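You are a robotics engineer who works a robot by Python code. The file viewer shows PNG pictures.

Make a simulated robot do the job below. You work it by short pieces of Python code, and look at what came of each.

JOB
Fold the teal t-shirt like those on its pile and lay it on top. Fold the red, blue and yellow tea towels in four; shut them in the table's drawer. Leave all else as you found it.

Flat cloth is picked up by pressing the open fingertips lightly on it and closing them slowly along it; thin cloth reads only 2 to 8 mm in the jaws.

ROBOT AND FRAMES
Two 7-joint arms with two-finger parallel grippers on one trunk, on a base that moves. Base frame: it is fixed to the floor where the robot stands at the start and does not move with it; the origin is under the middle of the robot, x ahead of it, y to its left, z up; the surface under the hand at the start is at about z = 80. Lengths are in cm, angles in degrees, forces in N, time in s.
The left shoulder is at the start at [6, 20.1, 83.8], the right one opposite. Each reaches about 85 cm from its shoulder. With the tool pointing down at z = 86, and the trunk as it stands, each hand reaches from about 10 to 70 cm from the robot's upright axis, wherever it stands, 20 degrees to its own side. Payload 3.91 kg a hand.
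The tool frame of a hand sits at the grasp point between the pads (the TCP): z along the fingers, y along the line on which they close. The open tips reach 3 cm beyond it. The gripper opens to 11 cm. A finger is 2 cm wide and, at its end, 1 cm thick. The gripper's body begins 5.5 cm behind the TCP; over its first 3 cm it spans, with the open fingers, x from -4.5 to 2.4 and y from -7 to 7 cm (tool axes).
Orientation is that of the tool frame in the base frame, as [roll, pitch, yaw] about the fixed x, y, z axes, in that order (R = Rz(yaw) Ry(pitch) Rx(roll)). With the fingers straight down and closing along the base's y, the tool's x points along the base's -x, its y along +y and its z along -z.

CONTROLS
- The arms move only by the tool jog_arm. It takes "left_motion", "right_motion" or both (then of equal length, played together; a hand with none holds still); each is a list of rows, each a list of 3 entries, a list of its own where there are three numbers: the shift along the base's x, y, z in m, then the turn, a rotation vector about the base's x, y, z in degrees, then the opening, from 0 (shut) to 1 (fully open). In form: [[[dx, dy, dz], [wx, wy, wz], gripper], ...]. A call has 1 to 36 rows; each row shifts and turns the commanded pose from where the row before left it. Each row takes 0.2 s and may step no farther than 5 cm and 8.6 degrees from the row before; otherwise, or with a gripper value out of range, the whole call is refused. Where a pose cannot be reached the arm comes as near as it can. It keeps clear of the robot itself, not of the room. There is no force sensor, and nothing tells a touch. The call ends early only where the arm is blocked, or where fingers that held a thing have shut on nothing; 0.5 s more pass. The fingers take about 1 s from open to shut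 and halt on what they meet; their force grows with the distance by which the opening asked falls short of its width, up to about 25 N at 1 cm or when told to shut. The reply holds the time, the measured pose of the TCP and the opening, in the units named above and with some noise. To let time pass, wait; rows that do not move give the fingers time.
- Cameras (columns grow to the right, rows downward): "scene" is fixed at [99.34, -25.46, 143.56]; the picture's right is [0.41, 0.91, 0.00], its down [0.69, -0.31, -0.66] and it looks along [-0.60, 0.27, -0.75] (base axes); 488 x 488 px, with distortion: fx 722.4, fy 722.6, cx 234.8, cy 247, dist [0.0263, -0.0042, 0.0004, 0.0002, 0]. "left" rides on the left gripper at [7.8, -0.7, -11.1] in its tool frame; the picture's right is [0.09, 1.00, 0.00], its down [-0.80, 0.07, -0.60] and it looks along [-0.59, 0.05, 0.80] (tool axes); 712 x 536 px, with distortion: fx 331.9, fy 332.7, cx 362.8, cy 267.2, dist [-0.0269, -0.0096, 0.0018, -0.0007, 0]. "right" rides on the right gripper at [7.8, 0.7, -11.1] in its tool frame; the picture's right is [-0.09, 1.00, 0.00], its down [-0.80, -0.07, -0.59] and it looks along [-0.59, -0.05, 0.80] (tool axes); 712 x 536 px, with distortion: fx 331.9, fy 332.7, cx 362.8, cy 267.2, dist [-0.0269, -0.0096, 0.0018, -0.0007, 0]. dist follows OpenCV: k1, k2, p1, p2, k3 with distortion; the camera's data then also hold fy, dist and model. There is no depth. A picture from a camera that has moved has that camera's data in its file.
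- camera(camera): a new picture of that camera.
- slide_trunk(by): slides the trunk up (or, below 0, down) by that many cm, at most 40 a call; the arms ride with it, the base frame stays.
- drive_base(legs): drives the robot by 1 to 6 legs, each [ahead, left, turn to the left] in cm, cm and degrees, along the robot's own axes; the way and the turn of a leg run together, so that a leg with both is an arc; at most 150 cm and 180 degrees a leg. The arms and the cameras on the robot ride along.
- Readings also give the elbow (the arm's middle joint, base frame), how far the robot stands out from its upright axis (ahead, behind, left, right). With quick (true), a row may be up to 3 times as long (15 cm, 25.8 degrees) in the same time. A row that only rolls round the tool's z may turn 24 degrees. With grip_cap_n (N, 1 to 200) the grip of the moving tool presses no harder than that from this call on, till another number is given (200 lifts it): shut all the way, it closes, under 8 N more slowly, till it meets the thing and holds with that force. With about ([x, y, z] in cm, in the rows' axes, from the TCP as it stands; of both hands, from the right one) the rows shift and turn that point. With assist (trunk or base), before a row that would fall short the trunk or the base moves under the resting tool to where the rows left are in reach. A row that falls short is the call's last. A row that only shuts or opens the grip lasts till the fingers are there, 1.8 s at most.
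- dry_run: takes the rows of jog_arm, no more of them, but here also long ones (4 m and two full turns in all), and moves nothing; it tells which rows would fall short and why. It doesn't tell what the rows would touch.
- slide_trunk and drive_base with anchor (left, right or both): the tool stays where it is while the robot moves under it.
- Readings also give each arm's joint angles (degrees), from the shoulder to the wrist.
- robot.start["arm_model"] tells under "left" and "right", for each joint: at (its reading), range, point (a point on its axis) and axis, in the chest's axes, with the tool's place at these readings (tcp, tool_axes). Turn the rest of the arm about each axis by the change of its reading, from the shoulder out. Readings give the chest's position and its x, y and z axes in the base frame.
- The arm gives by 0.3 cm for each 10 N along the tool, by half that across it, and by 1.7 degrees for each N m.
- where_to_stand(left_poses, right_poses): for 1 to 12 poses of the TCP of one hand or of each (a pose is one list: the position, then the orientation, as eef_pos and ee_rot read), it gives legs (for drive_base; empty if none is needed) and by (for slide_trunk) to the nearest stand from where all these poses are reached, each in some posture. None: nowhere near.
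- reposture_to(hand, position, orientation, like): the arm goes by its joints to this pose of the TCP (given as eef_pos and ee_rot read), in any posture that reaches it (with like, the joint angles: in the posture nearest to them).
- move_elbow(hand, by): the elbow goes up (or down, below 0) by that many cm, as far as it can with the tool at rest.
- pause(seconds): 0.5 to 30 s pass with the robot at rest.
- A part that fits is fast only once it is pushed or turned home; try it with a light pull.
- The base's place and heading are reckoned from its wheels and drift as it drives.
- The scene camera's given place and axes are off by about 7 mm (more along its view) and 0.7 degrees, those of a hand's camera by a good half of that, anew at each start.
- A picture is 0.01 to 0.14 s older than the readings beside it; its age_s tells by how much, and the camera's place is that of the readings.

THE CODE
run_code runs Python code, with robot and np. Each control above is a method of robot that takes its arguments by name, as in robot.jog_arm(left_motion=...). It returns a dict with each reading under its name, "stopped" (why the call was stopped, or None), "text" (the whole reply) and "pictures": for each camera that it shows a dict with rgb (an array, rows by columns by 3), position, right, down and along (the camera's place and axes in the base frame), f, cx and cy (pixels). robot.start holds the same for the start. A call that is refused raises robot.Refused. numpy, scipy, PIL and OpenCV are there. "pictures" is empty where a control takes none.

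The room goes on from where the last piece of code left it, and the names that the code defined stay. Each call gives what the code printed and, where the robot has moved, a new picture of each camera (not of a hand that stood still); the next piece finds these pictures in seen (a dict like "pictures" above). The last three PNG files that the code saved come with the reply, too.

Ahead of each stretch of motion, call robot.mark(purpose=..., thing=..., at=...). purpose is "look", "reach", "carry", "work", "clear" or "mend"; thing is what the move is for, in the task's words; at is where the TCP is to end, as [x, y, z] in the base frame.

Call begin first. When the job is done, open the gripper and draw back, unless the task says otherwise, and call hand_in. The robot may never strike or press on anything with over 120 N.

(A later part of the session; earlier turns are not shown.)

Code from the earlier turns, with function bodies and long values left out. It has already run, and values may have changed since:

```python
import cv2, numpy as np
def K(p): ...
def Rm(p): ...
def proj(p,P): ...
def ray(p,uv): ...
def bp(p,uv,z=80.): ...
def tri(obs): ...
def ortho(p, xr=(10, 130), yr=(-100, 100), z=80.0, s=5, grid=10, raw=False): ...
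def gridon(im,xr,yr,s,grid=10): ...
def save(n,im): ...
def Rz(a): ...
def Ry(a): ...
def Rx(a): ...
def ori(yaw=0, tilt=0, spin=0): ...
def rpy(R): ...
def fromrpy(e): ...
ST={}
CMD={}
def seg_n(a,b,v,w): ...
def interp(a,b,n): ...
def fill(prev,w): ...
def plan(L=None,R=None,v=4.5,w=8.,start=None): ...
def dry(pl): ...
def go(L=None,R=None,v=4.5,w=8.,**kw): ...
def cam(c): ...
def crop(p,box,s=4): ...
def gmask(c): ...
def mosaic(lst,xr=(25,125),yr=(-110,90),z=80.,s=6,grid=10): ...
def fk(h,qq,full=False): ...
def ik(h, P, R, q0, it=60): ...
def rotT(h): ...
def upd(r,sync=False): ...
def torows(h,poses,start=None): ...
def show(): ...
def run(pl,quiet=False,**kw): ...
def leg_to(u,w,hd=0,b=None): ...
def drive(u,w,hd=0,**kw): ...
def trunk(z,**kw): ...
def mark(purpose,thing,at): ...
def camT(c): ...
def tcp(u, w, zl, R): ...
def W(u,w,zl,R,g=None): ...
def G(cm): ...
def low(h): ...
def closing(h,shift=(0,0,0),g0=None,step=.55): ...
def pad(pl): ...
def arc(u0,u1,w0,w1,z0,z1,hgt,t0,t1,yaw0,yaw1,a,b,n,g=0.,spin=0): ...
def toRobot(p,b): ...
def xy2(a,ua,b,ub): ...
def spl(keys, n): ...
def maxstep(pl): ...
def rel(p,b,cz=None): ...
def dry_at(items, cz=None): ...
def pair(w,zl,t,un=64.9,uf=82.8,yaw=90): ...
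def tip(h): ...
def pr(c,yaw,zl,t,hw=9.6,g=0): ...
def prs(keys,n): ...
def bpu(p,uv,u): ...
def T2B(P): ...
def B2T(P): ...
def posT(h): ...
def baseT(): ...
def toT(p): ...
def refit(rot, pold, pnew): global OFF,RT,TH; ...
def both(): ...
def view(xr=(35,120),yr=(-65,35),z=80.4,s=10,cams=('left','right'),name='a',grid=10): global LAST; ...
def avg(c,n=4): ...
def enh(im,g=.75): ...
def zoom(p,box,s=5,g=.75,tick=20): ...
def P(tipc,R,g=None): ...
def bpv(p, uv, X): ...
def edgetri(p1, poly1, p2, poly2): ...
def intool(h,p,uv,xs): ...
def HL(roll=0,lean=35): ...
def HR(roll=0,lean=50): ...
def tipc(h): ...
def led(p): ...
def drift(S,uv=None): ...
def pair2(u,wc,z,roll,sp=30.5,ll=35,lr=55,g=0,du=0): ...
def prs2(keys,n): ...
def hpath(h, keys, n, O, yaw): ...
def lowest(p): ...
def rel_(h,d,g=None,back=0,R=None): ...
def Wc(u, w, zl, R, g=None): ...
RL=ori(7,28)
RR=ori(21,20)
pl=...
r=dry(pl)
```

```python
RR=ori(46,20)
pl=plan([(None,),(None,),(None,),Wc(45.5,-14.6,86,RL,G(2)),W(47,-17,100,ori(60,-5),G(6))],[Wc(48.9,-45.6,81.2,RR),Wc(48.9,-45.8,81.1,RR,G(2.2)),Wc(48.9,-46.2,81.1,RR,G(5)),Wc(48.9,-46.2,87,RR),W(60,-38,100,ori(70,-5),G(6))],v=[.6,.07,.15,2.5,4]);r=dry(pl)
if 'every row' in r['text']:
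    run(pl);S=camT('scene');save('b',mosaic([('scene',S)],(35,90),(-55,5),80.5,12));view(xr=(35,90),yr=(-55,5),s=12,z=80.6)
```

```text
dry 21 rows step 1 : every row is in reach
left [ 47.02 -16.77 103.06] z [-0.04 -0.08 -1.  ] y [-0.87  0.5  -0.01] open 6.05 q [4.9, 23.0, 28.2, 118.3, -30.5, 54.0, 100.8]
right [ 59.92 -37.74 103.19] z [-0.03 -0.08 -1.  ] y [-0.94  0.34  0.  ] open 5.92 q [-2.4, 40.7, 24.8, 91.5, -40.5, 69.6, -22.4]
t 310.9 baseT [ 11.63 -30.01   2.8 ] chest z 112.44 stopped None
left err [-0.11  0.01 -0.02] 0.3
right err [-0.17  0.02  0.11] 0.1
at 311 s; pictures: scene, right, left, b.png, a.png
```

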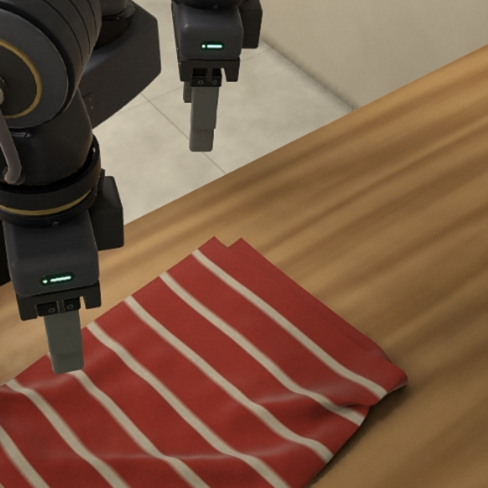

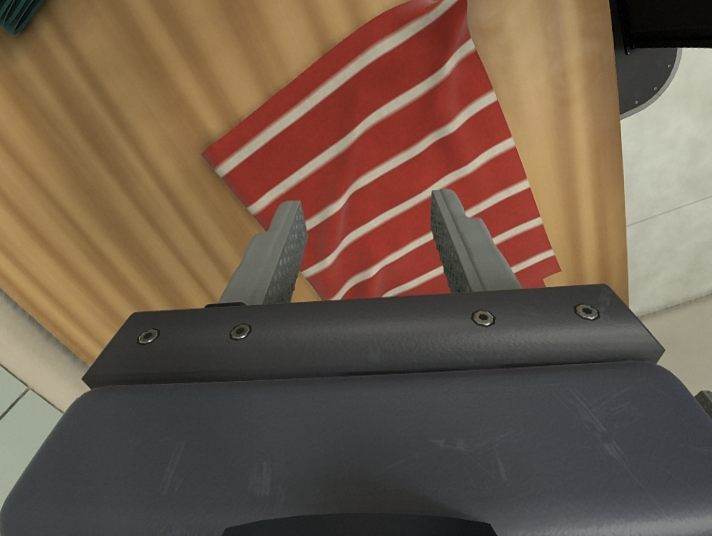

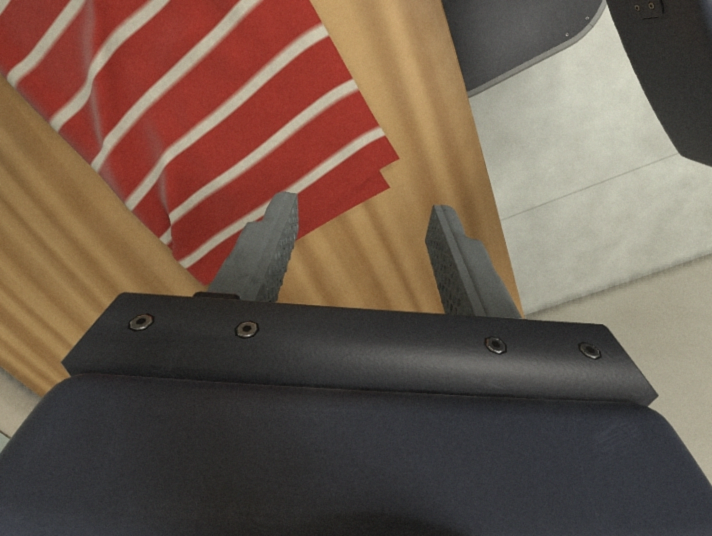

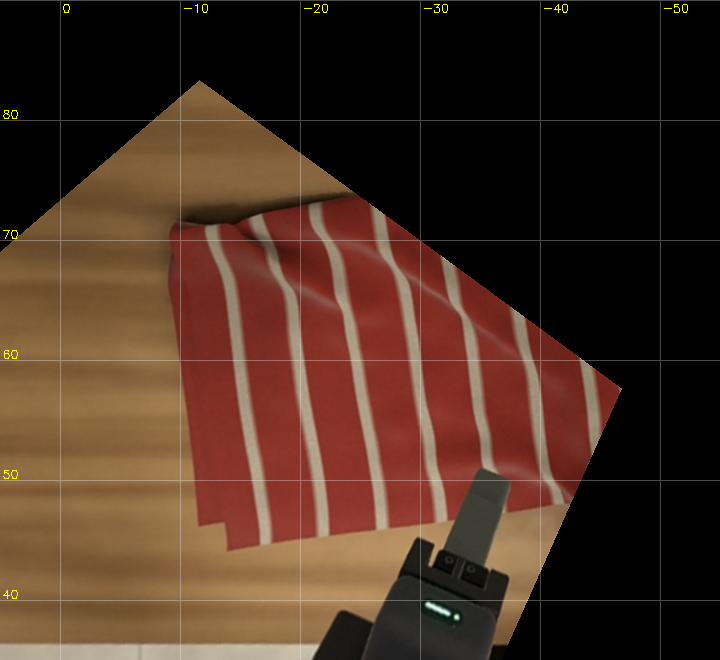

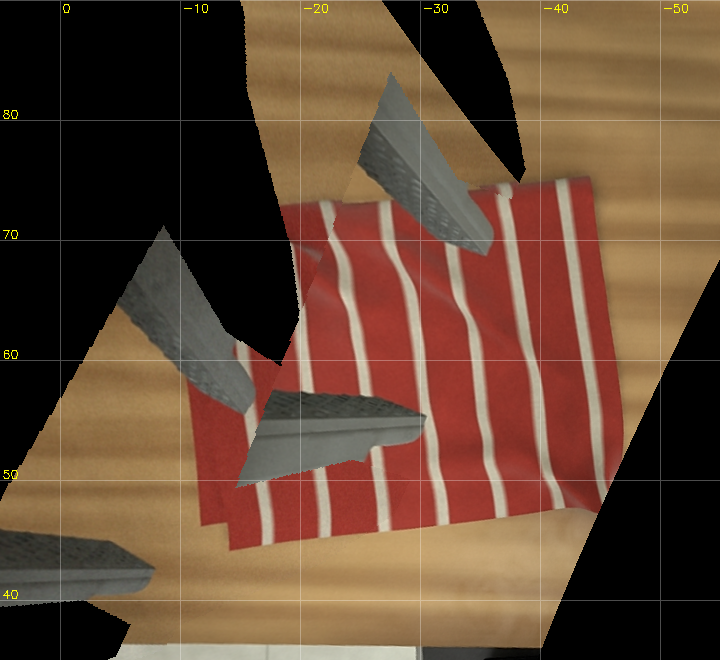

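```python
mark('reach','red tea towel',[49,-14,83])
b0=(18,-15,4);b1=(20,-34,4)
def pq(un,wn,uf,wf,zl,t,yaw=96,g=0): return W(un,wn,zl,ori(yaw,t),g),W(uf,wf,zl,ori(yaw,t),g)
r=dry_at([(b0,*pq(49,-16,69.3,-13,86,-36)),(b0,*pq(50.5,-16,68.1,-13,80,-36)),(b0,*pq(51,-20,68.6,-17,90,-15)),(b1,*pq(53,-38,70.6,-36,90,15)),(b1,*pq(54,-40.7,71,-39.3,84,52))])
if 'every row' in r['text']:
    drive(*b0)
    RS=ori(96,-36)
    pl=plan([Wc(49.3,-15.2,86,RS,G(5.5))],[Wc(69.3,-12.5,86,RS,G(5.5))],v=3.5);r=dry(pl)
    if 'every row' in r['text']:
        run(pl);LAST=dict(both())
        save('a',np.hstack([ortho(LAST['left'],(40,80),(-28,-2),80.4,18,5),ortho(LAST['right'],(40,80),(-28,-2),80.6,18,5)]))
```

```text
dry 5 rows step 1 : every row is in reach
left [ 53.11  -1.14 103.01] z [-0.04 -0.08 -1.  ] y [-0.87  0.49 -0.  ] open 6.05 q [4.9, 23.1, 28.2, 118.3, -30.6, 53.9, 100.8]
right [ 66.26 -21.94 103.13] z [-0.03 -0.08 -1.  ] y [-0.94  0.33 -0.  ] open 5.92 q [-2.4, 40.7, 24.8, 91.7, -40.6, 69.5, -22.3]
t 312.7 baseT [ 17.45 -15.01   3.8 ] chest z 112.44 stopped None
dry 6 rows step 1 : every row is in reach
left [ 49.17 -14.18  89.08] z [ 0.06 -0.58 -0.81] y [-0.99 -0.1  -0.  ] open 5.42 q [0.8, 51.8, 16.7, 130.9, -22.1, -6.3, 123.1]
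right [ 69.24 -11.57  89.07] z [ 0.06 -0.59 -0.81] y [-0.99 -0.1  -0.  ] open 5.6 q [-25.5, 79.2, 12.6, 62.1, -58.1, 86.1, -30.0]
t 315.1 baseT [ 17.45 -15.     3.8 ] chest z 112.44 stopped None
left err [-0.03  0.07  0.07] 0.2
right err [ 0.04 -0.02  0.06] 0.3
at 315 s; pictures: scene, right, left, a.png
```

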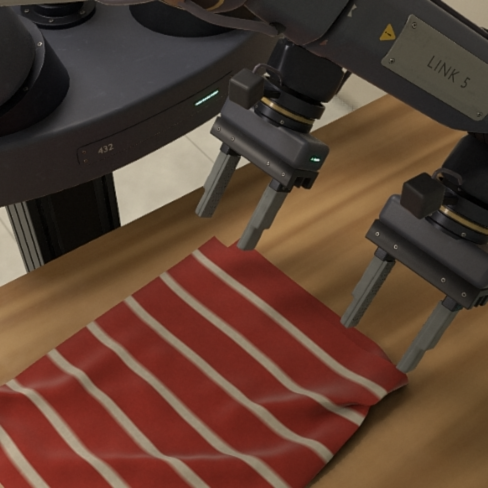

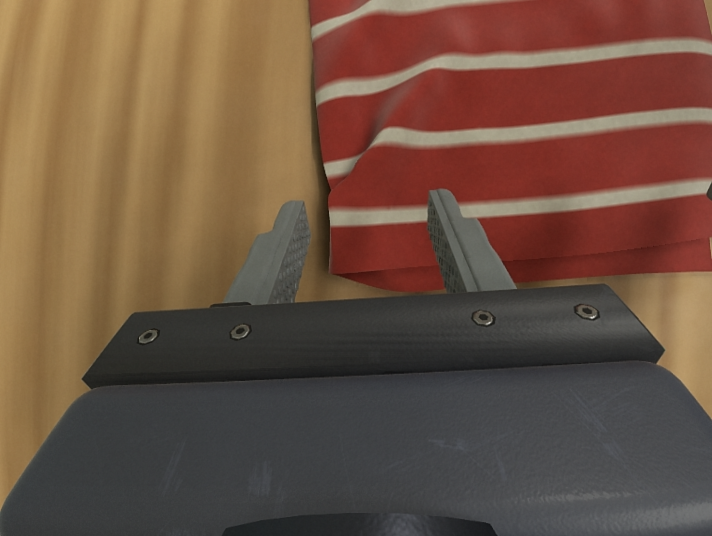

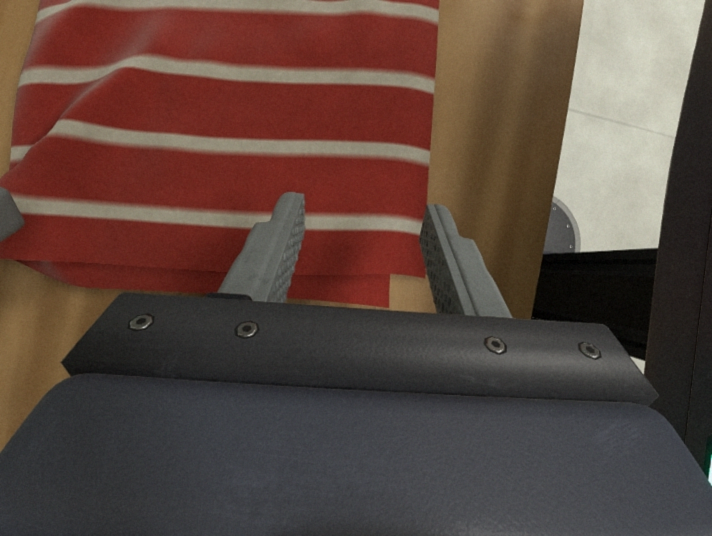

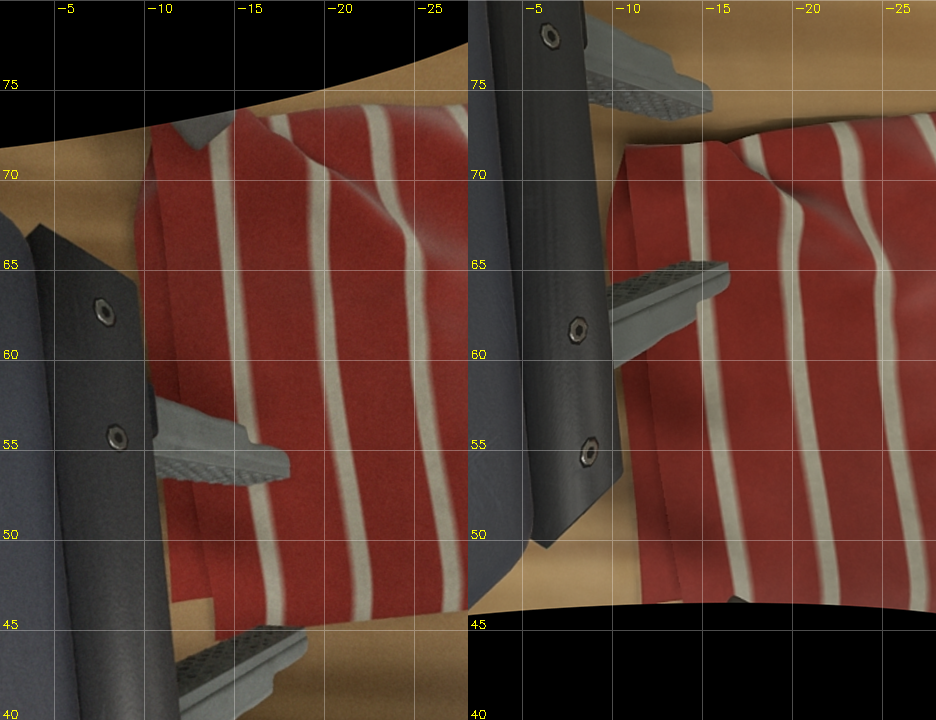

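```python
go([Wc(50.2,-14.7,81.8,RS),Wc(50.2,-14.7,79.85,RS)],[Wc(69.3,-12.4,82.5,RS),Wc(69.3,-12.4,79.85,RS)],v=[2.5,.8],quiet=True);print(low('left'),low('right'))
run(pad({'left':closing('left',(.7,.07,0)),'right':closing('right',(-.9,-.09,0))}))
if min(ST['left_opening'],ST['right_opening'])>.15:
    mark('work','red tea towel',[54,-43,87])
    pl=plan([W(51.1,-16.5,85,ori(96,-28)),W(51.4,-19.5,90,ori(96,-15))],[W(68.6,-14.3,85,ori(96,-28)),W(68.9,-17.3,90,ori(96,-15))],v=1.5,w=4);run(pl)
```

```text
80.16 80.14
left [ 50.8  -13.63  83.18] z [ 0.06 -0.59 -0.81] y [-0.99 -0.1  -0.  ] open 0.73 q [4.3, 62.7, 13.1, 124.2, -28.0, -9.6, 121.2]
right [ 68.28 -11.53  83.14] z [ 0.06 -0.59 -0.81] y [-0.99 -0.1   0.01] open 0.7 q [-24.4, 85.9, 12.0, 60.5, -60.0, 82.2, -27.5]
t 321.1 baseT [ 17.45 -15.     3.7 ] chest z 112.39 stopped None
left err [0.   0.05 0.32] 0.4
right err [-0.02  0.01  0.28] 0.5
left [ 51.36 -18.74  93.23] z [ 0.03 -0.25 -0.97] y [-0.99 -0.11 -0.01] open 0.66 q [-37.2, 46.1, -0.8, 117.5, -13.1, 19.2, 141.3]
right [ 68.78 -16.69  93.14] z [ 0.02 -0.26 -0.97] y [-0.99 -0.1   0.  ] open 0.56 q [-10.4, 60.7, 21.4, 82.4, -55.4, 69.9, -33.6]
t 323.4 baseT [ 17.45 -15.     3.8 ] chest z 112.44 stopped None
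left err [ 0.04 -0.02  0.07] 0.4
right err [-0.04 -0.16 -0.02] 0.3
at 324 s; pictures: scene, right, left
```

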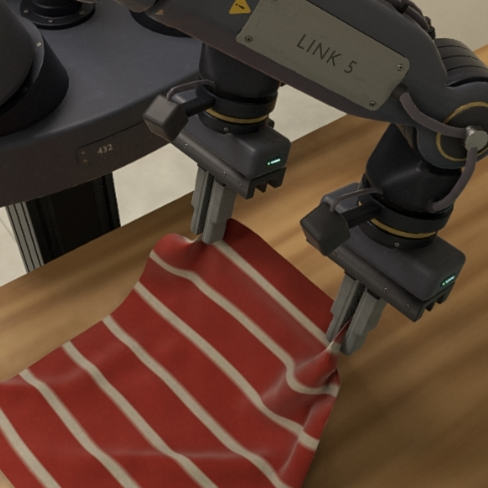

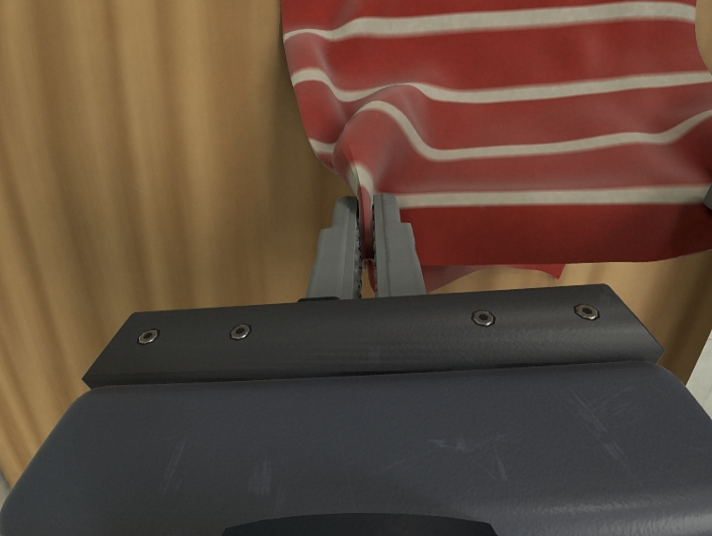

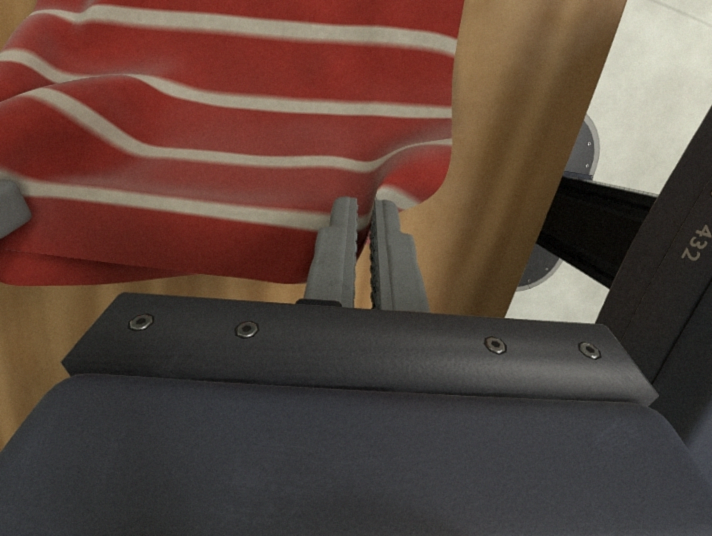

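```python
A={c:avg(c) for c in('left','right')}
for z in(80.3,82,84,86,88): print(z,bp(A['right'],[(560,278),(500,264),(430,290)],z).tolist())
save('a',zoom(A['right'],(340,180,712,310),3));save('b',zoom(A['left'],(0,160,480,315),2.5 and 3))
S=camT('scene');save('c',zoom(S,(80,170,380,420),3))
```

```text
80.3 [[52.25, -10.75, 80.3], [57.55, -11.87, 80.3], [63.14, -9.36, 80.3]]
82 [[53.33, -11.45, 82.0], [58.28, -12.49, 82.0], [63.5, -10.15, 82.0]]
84 [[54.6, -12.27, 84.0], [59.14, -13.23, 84.0], [63.93, -11.08, 84.0]]
86 [[55.86, -13.09, 86.0], [60.0, -13.96, 86.0], [64.35, -12.01, 86.0]]
88 [[57.13, -13.91, 88.0], [60.85, -14.69, 88.0], [64.77, -12.93, 88.0]]
at 324 s; pictures: a.png, b.png, c.png
```

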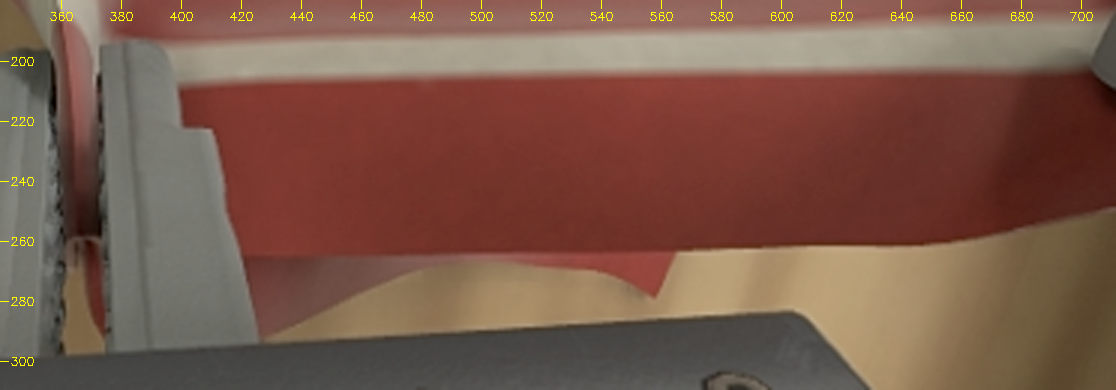

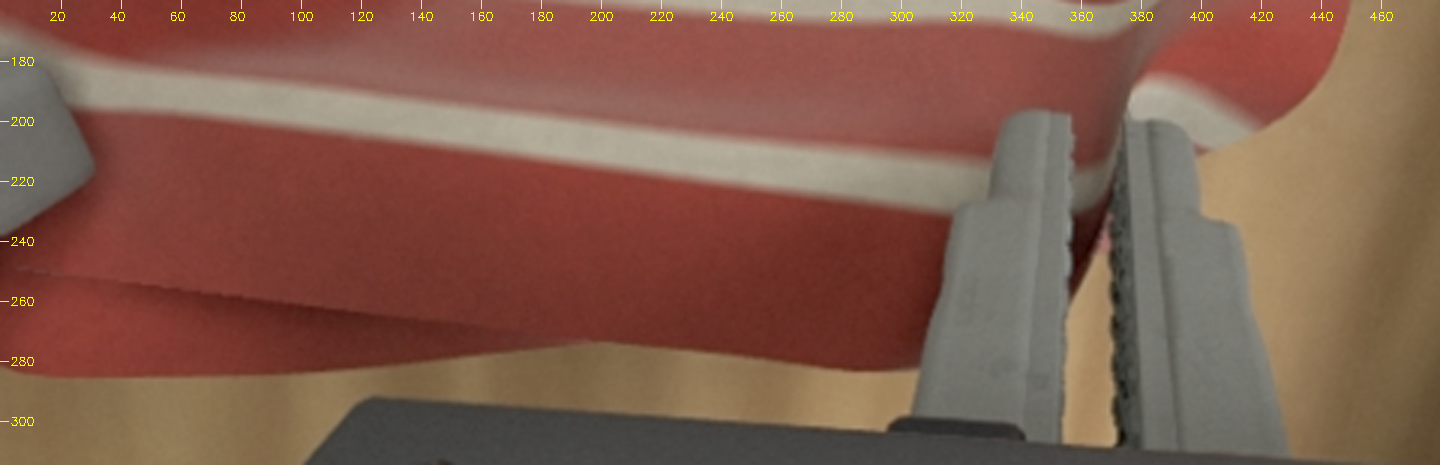

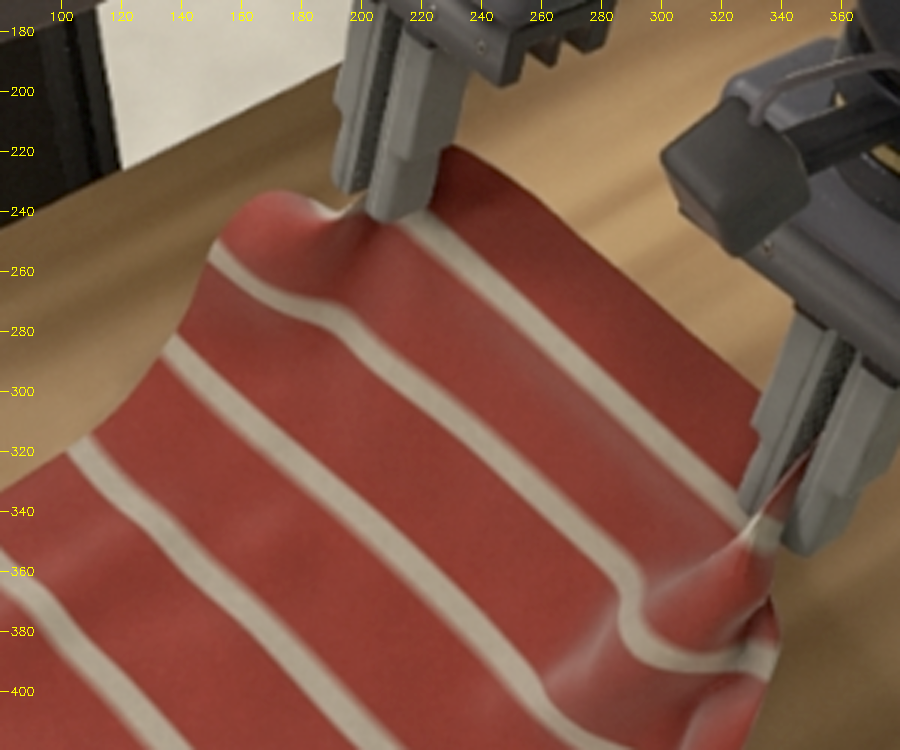

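```python
b=baseT();drive(b[0]+2,b[1]-17.5,b[2]);print(tip('left'),tip('right'))
R1=ori(96,52)
pl=plan([W(53.4,-39,88,ori(96,22)),W(53.6,-41.3,84.3,R1)],[W(71,-37,88,ori(96,22)),W(71.3,-39.4,84.3,R1)],v=1.5,w=6);print(lowest(pl['left'][-1]));r=dry(pl)
if 'every row' in r['text']:
    run(pl);S=camT('scene');save('b',mosaic([('scene',S)],(35,90),(-55,5),81,12))
```

```text
left [ 53.47 -36.46  93.25] z [ 0.03 -0.25 -0.97] y [-0.99 -0.11 -0.01] open 0.66 q [-37.1, 46.0, -0.7, 117.5, -13.3, 19.2, 141.4]
right [ 70.87 -34.29  93.16] z [ 0.02 -0.26 -0.97] y [-0.99 -0.11  0.  ] open 0.56 q [-10.4, 60.7, 21.4, 82.3, -55.4, 69.9, -33.6]
t 325.7 baseT [ 20.25 -33.02   3.9 ] chest z 112.45 stopped None
[ 53.57118393 -37.21825343  90.09415476] [ 70.94441798 -35.07141221  90.00277898]
84.3
dry 12 rows step 1 : every row is in reach
STOPPED stopped in row 8 (left hand): the held thing left the tool; the commanded pose is now the measured one
time_s: 328.5
left_eef_pos: [59.83, -30.58, 90.89]
left_ee_rot: [179.9, 24.1, -74.1]
left_opening: 0.0
left_joint angles: [-60.9, 68.7, -12.5, 87.8, -14.5, 61.7, 156.0]
left_elbow: [46.5, -25.3, 133.4]
right_eef_pos: [76.88, -25.66, 90.87]
right_ee_rot: [179.9, 24.0, -74.1]
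right_opening: 0.53
right_joint angles: [23.2, 58.0, 38.4, 92.4, -41.4, 45.2, -60.1]
right_elbow: [65.7, -57.1, 125.4]
left joints allow a turn about the tool's z of: [360.0, -50.0]
right joints allow a turn about the tool's z of: [290.0, -130.0]
trunk travel left (down, up): [-56.9, 2.1]
robot x, y, heading: [25.81, -29.08, 13.8]
stands out: [57.0, 29.0, 30.0, 45.0]
chest position: [25.7, -29.06, 112.45]
chest axes: [[0.9711, 0.2386, -0.0021], [-0.2386, 0.9711, 0.0013], [0.0023, -0.0008, 1.0]]
stopped in row 8 (left hand): the held thing left the tool; the commanded pose is now the measured one
Traceback (most recent call last):
  File "code78", line 6, in <module>
    run(pl);S=camT('scene');save('b',mosaic([('scene',S)],(35,90),(-55,5),81,12))
    ~~~^^^^
  File "code9", line 32, in run
    raise RuntimeError('stopped')
RuntimeError: stopped
at 328 s; pictures: scene, right, left
```

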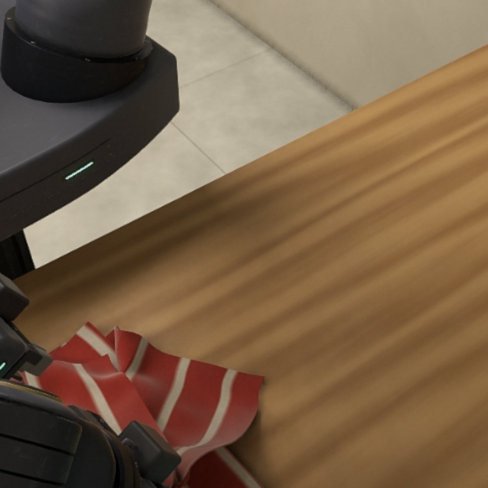

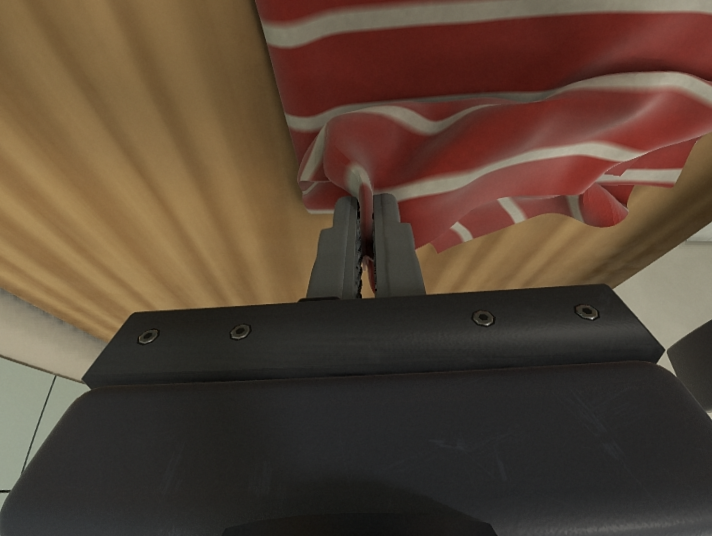

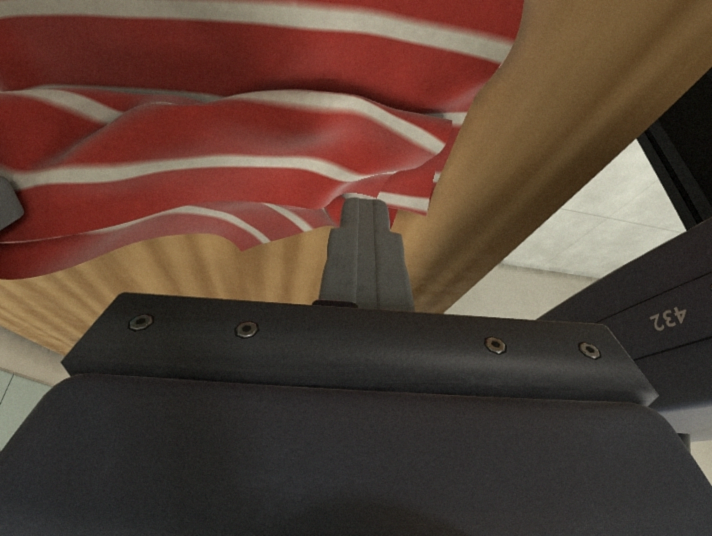

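```python
mark('mend','red tea towel',[50,-27,102])
CMD['right'][2]=0.
pl=plan([W(50,-35,95,ori(70,10),G(3)),W(48,-28,100,ori(15,3),G(6))],v=3);r=dry(pl)
if 'every row' in r['text']:
    run(pl);view(xr=(35,90),yr=(-55,-10),s=18,z=81,cams=('left',));save('b',zoom(LAST['left'],(150,60,520,310),3))
```

```text
dry 11 rows step 1 : every row is in reach
left [ 47.85 -27.85 103.01] z [ 0.05  0.01 -1.  ] y [-0.26  0.97  0.  ] open 5.98 q [-38.3, 22.5, 6.2, 126.7, -26.9, 46.8, 76.0]
right [ 71.14 -38.36  90.89] z [-0.04  0.4  -0.91] y [-0.99 -0.11  0.  ] open 0.53 q [23.2, 58.1, 38.4, 92.4, -41.4, 45.2, -60.1]
t 331.9 baseT [ 20.25 -33.02   3.9 ] chest z 112.45 stopped None
left err [ 0.01  0.2  -0.04] 0.1
at 332 s; pictures: scene, left, a.png, b.png
```

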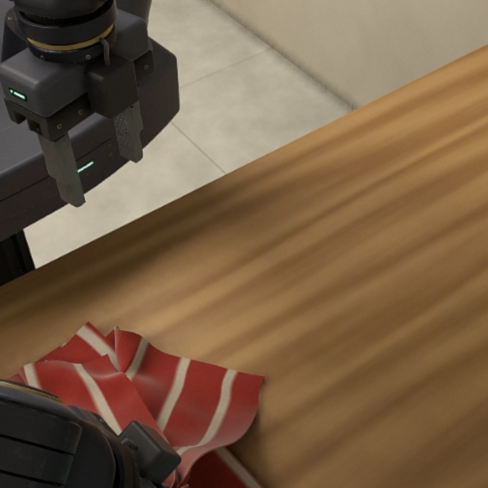

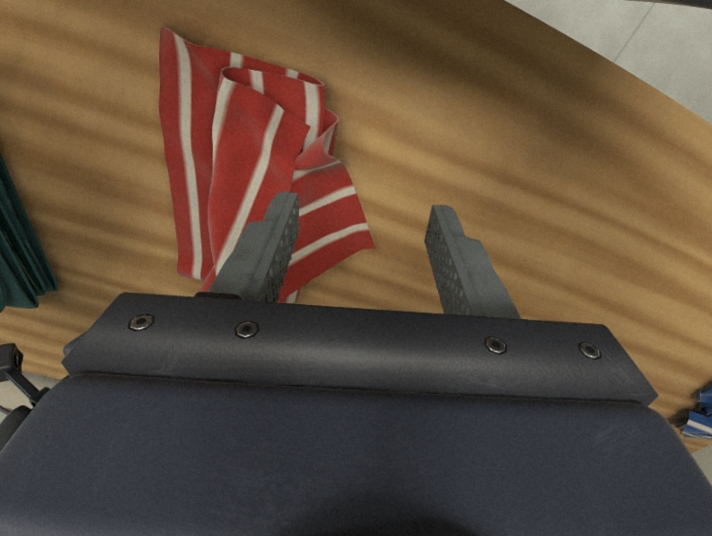

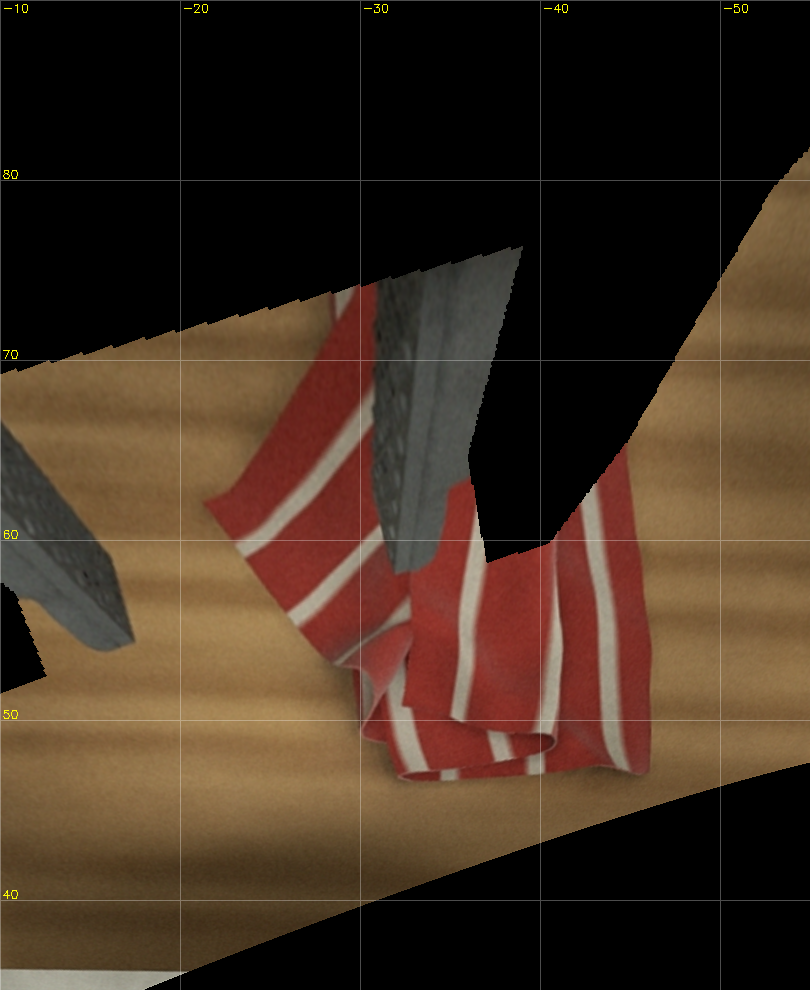

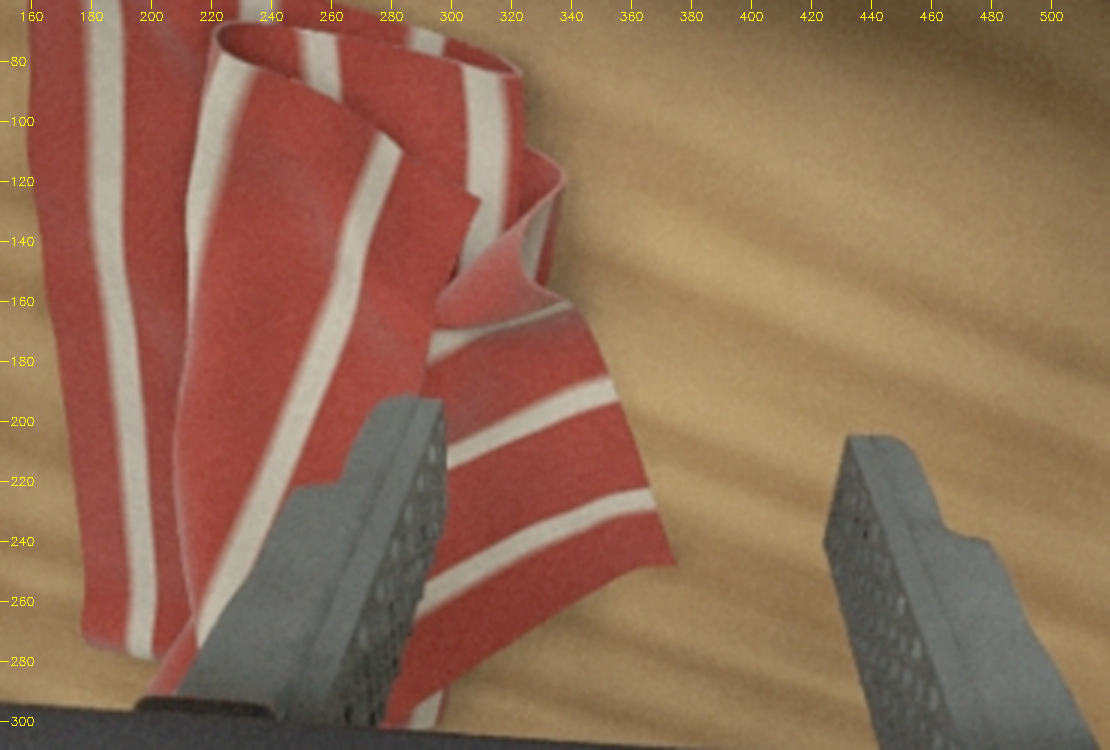

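```python
mark('mend','red tea towel',[64,-36,128])
pl=plan([W(48,-18,101,ori(0,15)),P((50,-10,103),ori(-40,45)),P((54,-6,103),ori(-72,75),G(7))],[W(69,-34,99,ori(80,10)),W(66,-35,113,ori(40,22)),W(64,-36,128,ori(0,42))],v=2.5,w=7);r=dry(pl)
if 'every row' in r['text']:
    run(pl);robot.pause(seconds=1);A={'left':avg('left'),'scene':camT('scene')};save('a',zoom(A['left'],(180,0,520,310),3)[::-1,::-1].copy())
```

```text
dry 20 rows step 1 : every row is in reach
left [ 53.09  -2.95 103.81] z [ 0.3  -0.92 -0.26] y [0.95 0.31 0.  ] open 6.96 q [-79.1, -72.1, -91.7, 112.5, -18.4, 63.5, -87.5]
right [ 61.92 -35.9  130.87] z [ 0.67  0.   -0.74] y [-0.  1.  0.] open 0.53 q [-22.1, 6.5, 30.1, 97.8, -52.0, 71.3, 63.2]
t 337.4 baseT [ 20.25 -33.02   3.9 ] chest z 112.62 stopped None
left err [-0.01  0.3   0.03] 0.2
right err [-0.07  0.1  -0.03] 0.1
at 339 s; pictures: scene, right, left, a.png
```

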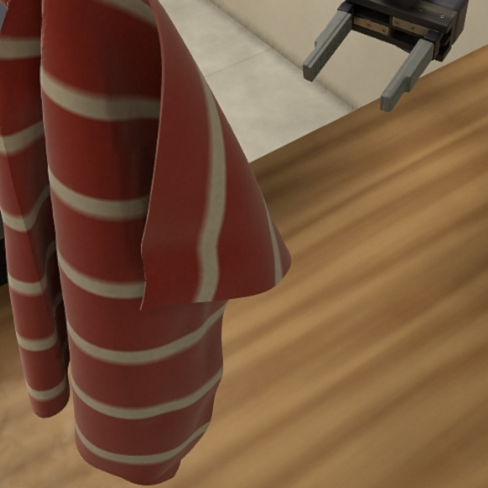

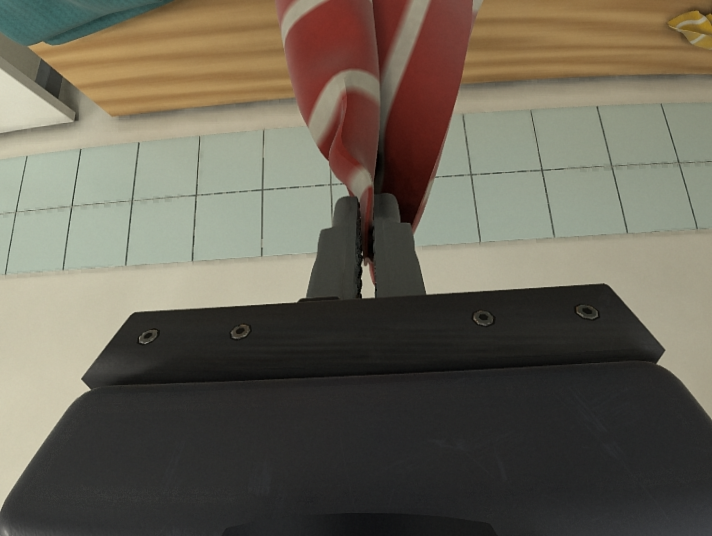

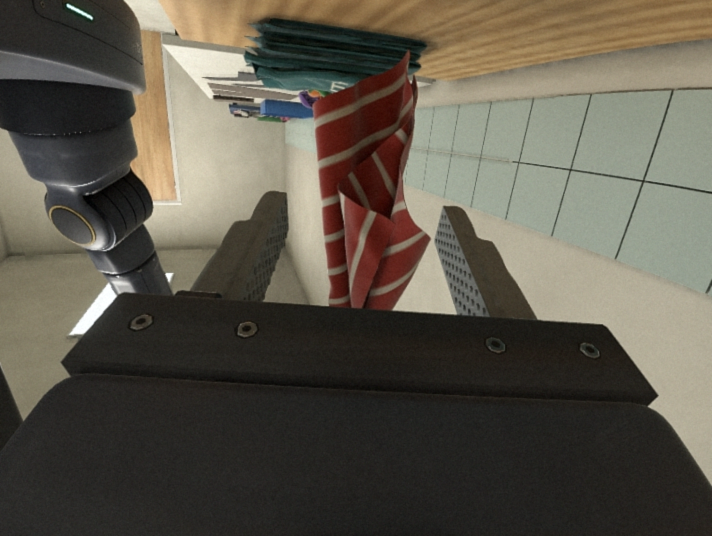

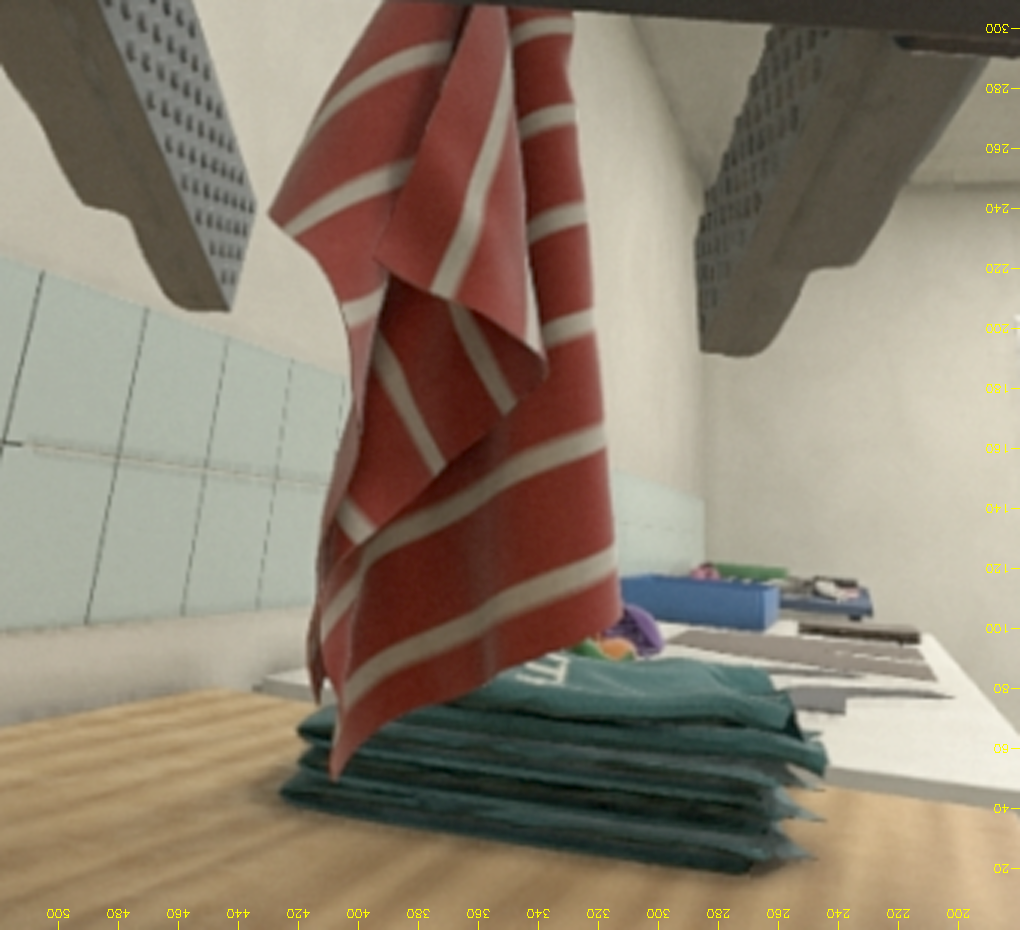

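```python
def shifted(p,d):
    q=dict(p);q['position']=p['position']+np.array(d,float);return q
pl=plan([P((57,-15,121),ori(-88,88),G(5))],[W(64,-36,148,ori(0,46))],v=2.5,w=7);r=dry(pl)
if 'every row' in r['text']:
    run(pl);robot.pause(seconds=1.5);B={'left':avg('left'),'scene':camT('scene')};save('a',zoom(B['left'],(180,0,520,310),3)[::-1,::-1].copy())
    A1=shifted(A['left'],(0,0,20))
```

```text
dry 8 rows step 1 : every row is in reach
left [ 56.9  -11.8  121.18] z [ 0.03 -1.   -0.03] y [ 1.    0.03 -0.  ] open 4.93 q [-101.2, -64.0, -80.8, 106.3, 2.7, 65.1, -77.2]
right [ 61.8  -35.81 150.77] z [ 0.72 -0.01 -0.7 ] y [ 0.  1. -0.] open 0.53 q [-36.0, 18.5, 35.2, 51.3, -63.5, 102.4, 43.8]
t 341.2 baseT [ 20.25 -33.02   3.9 ] chest z 112.47 stopped None
left err [0.   0.2  0.08] 0.4
right err [-0.04  0.19 -0.03] 0.4
at 343 s; pictures: scene, right, left, a.png
```

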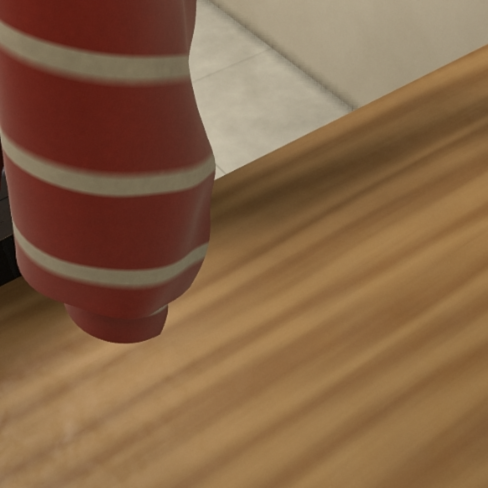

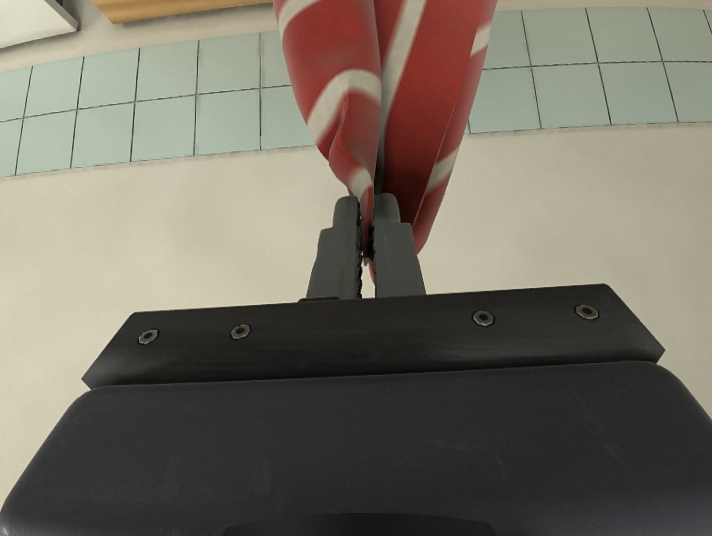

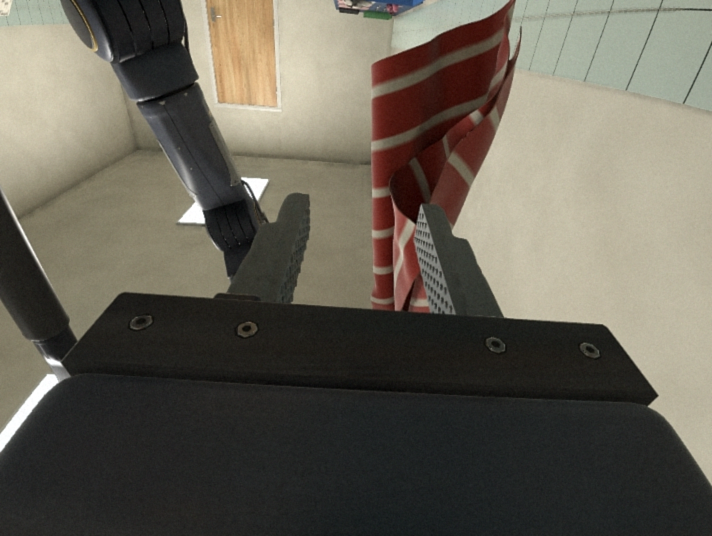

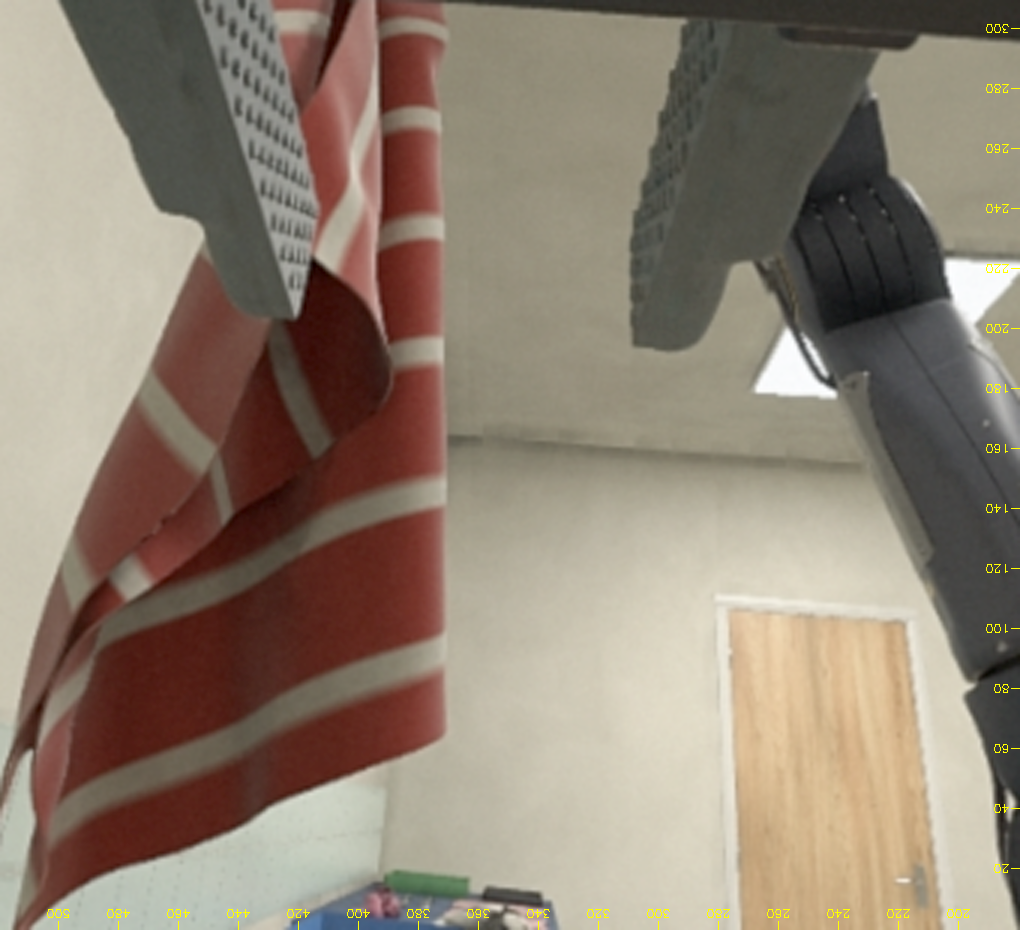

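```python
X,res=tri([(A1,(372,211)),(B['left'],(412,222))]);print('stripe end',X,res)
print('fold',tri([(A1,(338,190)),(B['left'],(389,183))]),'3rd stripe',tri([(A1,(350,172)),(B['left'],(412,158))]))
print('corner est',bpv(A1,[(394,223)],X))
print('other corner',tri([(A['scene'],(142,308)),(A['left'],(430,238))]),tri([(A['scene'],(290,262)),(A['left'],(430,238))]),tri([(A['scene'],(142,308)),(A['left'],(394,223))]),tri([(A['scene'],(205,301)),(A['left'],(372,211))]),tri([(A['scene'],(205,301)),(A['left'],(423,232))]))
```

```text
stripe end [ 62.64 -27.09 127.19] [0.27 0.27]
fold (array([ 60.88, -34.85, 126.33]), array([0.12, 0.12])) 3rd stripe (array([ 63.44, -37.87, 124.26]), array([0.22, 0.22]))
corner est [[ 65.4 -26.  128.5]]
other corner (array([ 74.38, -36.08, 114.49]), array([2.54, 2.54])) (array([ 71.12, -26.64, 110.63]), array([0.04, 0.04])) (array([ 69.7 , -35.63, 111.2 ]), array([0.37, 0.37])) (array([ 66.37, -31.21, 107.5 ]), array([1.92, 1.92])) (array([ 72.42, -32.61, 111.86]), array([1., 1.]))
at 343 s; pictures: none, as the robot has not moved
```

```python
RG=ori(-88,132,90);a=RG[:,2];T=np.array([63.8,-27.8,130.]);C=np.array([65.5,-26.7,128.6])
pl=plan([P((61,-18,122),ori(-88,110,45),G(5)),P(T-7*a,RG,G(4.5))],v=3);r=dry(pl)
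if 'every row' in r['text']:
    run(pl);D={'left':avg('left')};save('a',zoom(D['left'],(200,40,520,310),3));print(proj(D['left'],[C,X]))
```

```text
dry 14 rows step 1 : every row is in reach
left [ 63.6  -20.2  123.35] z [ 0.03 -0.74  0.67] y [ 0.02 -0.67 -0.74] open 4.65 q [-124.8, -74.2, -106.0, 106.0, 52.7, 60.4, -39.3]
right [ 61.8  -35.83 150.75] z [ 0.72 -0.01 -0.7 ] y [ 0.  1. -0.] open 0.53 q [-35.9, 18.4, 35.2, 51.6, -63.5, 102.3, 43.9]
t 346.5 baseT [ 20.25 -33.02   3.9 ] chest z 112.51 stopped None
left err [0.06 0.17 0.04] 0.2
[[369.9999528  206.40629117]
 [396.5865545  168.57143946]]
at 347 s; pictures: scene, left, a.png
```

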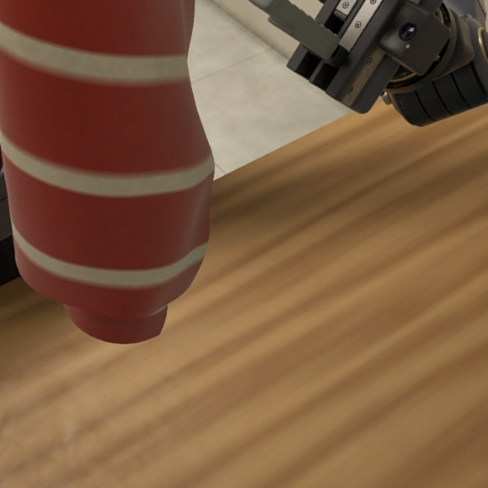

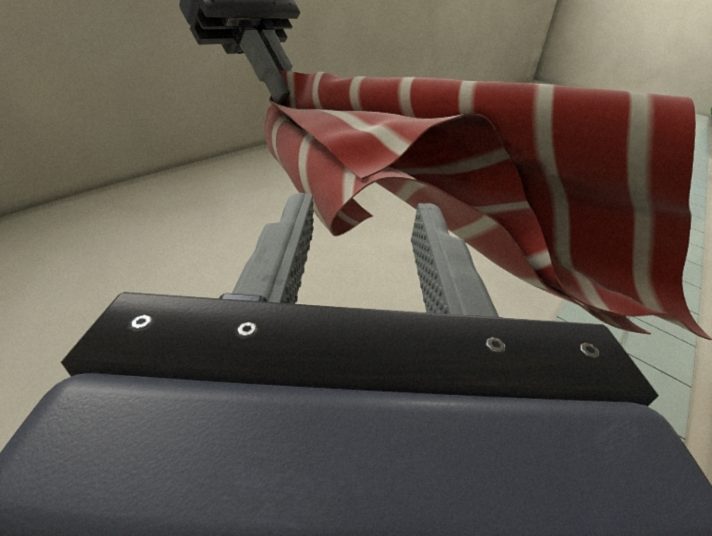

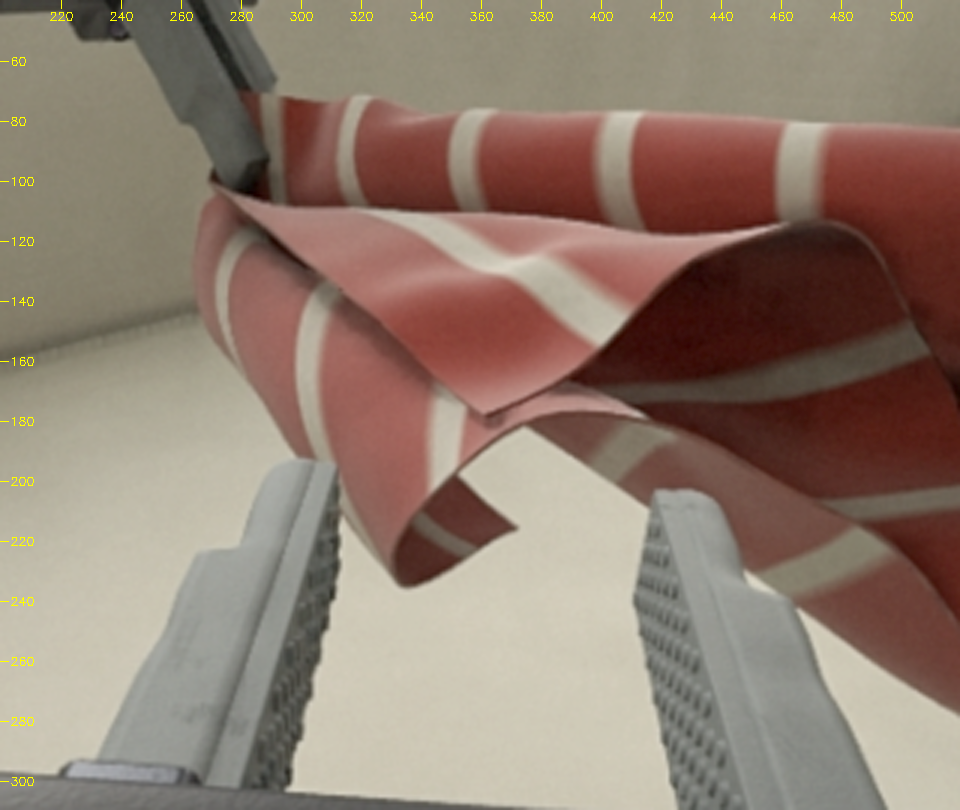

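```python
C,res=tri([(A1,(394,223)),(D['left'],(362,178))]);print(C,res)
X,res=tri([(A1,(372,211)),(B['left'],(412,222)),(D['left'],(404,149))]);print(X,res,tri([(B['left'],(412,222)),(D['left'],(404,149))]),np.linalg.norm(C-X))
up=tipc('right')-C;up/=np.linalg.norm(up);e=(X-C)/np.linalg.norm(X-C);print(e,up,np.cross(e,up))
```

```text
[ 63.99 -25.11 128.27] [0.9 0.9]
[ 62.46 -27.75 127.42] [0.65 0.12 0.74] (array([ 62.94, -30.37, 128.86]), array([0.34, 0.34])) 3.1674911207452534
[-0.48303214 -0.83346721 -0.26835119] [ 4.31625221e-04 -4.70039865e-01  8.82645081e-01] [-0.86179149  0.42623011  0.22740411]
at 347 s; pictures: none, as the robot has not moved
```

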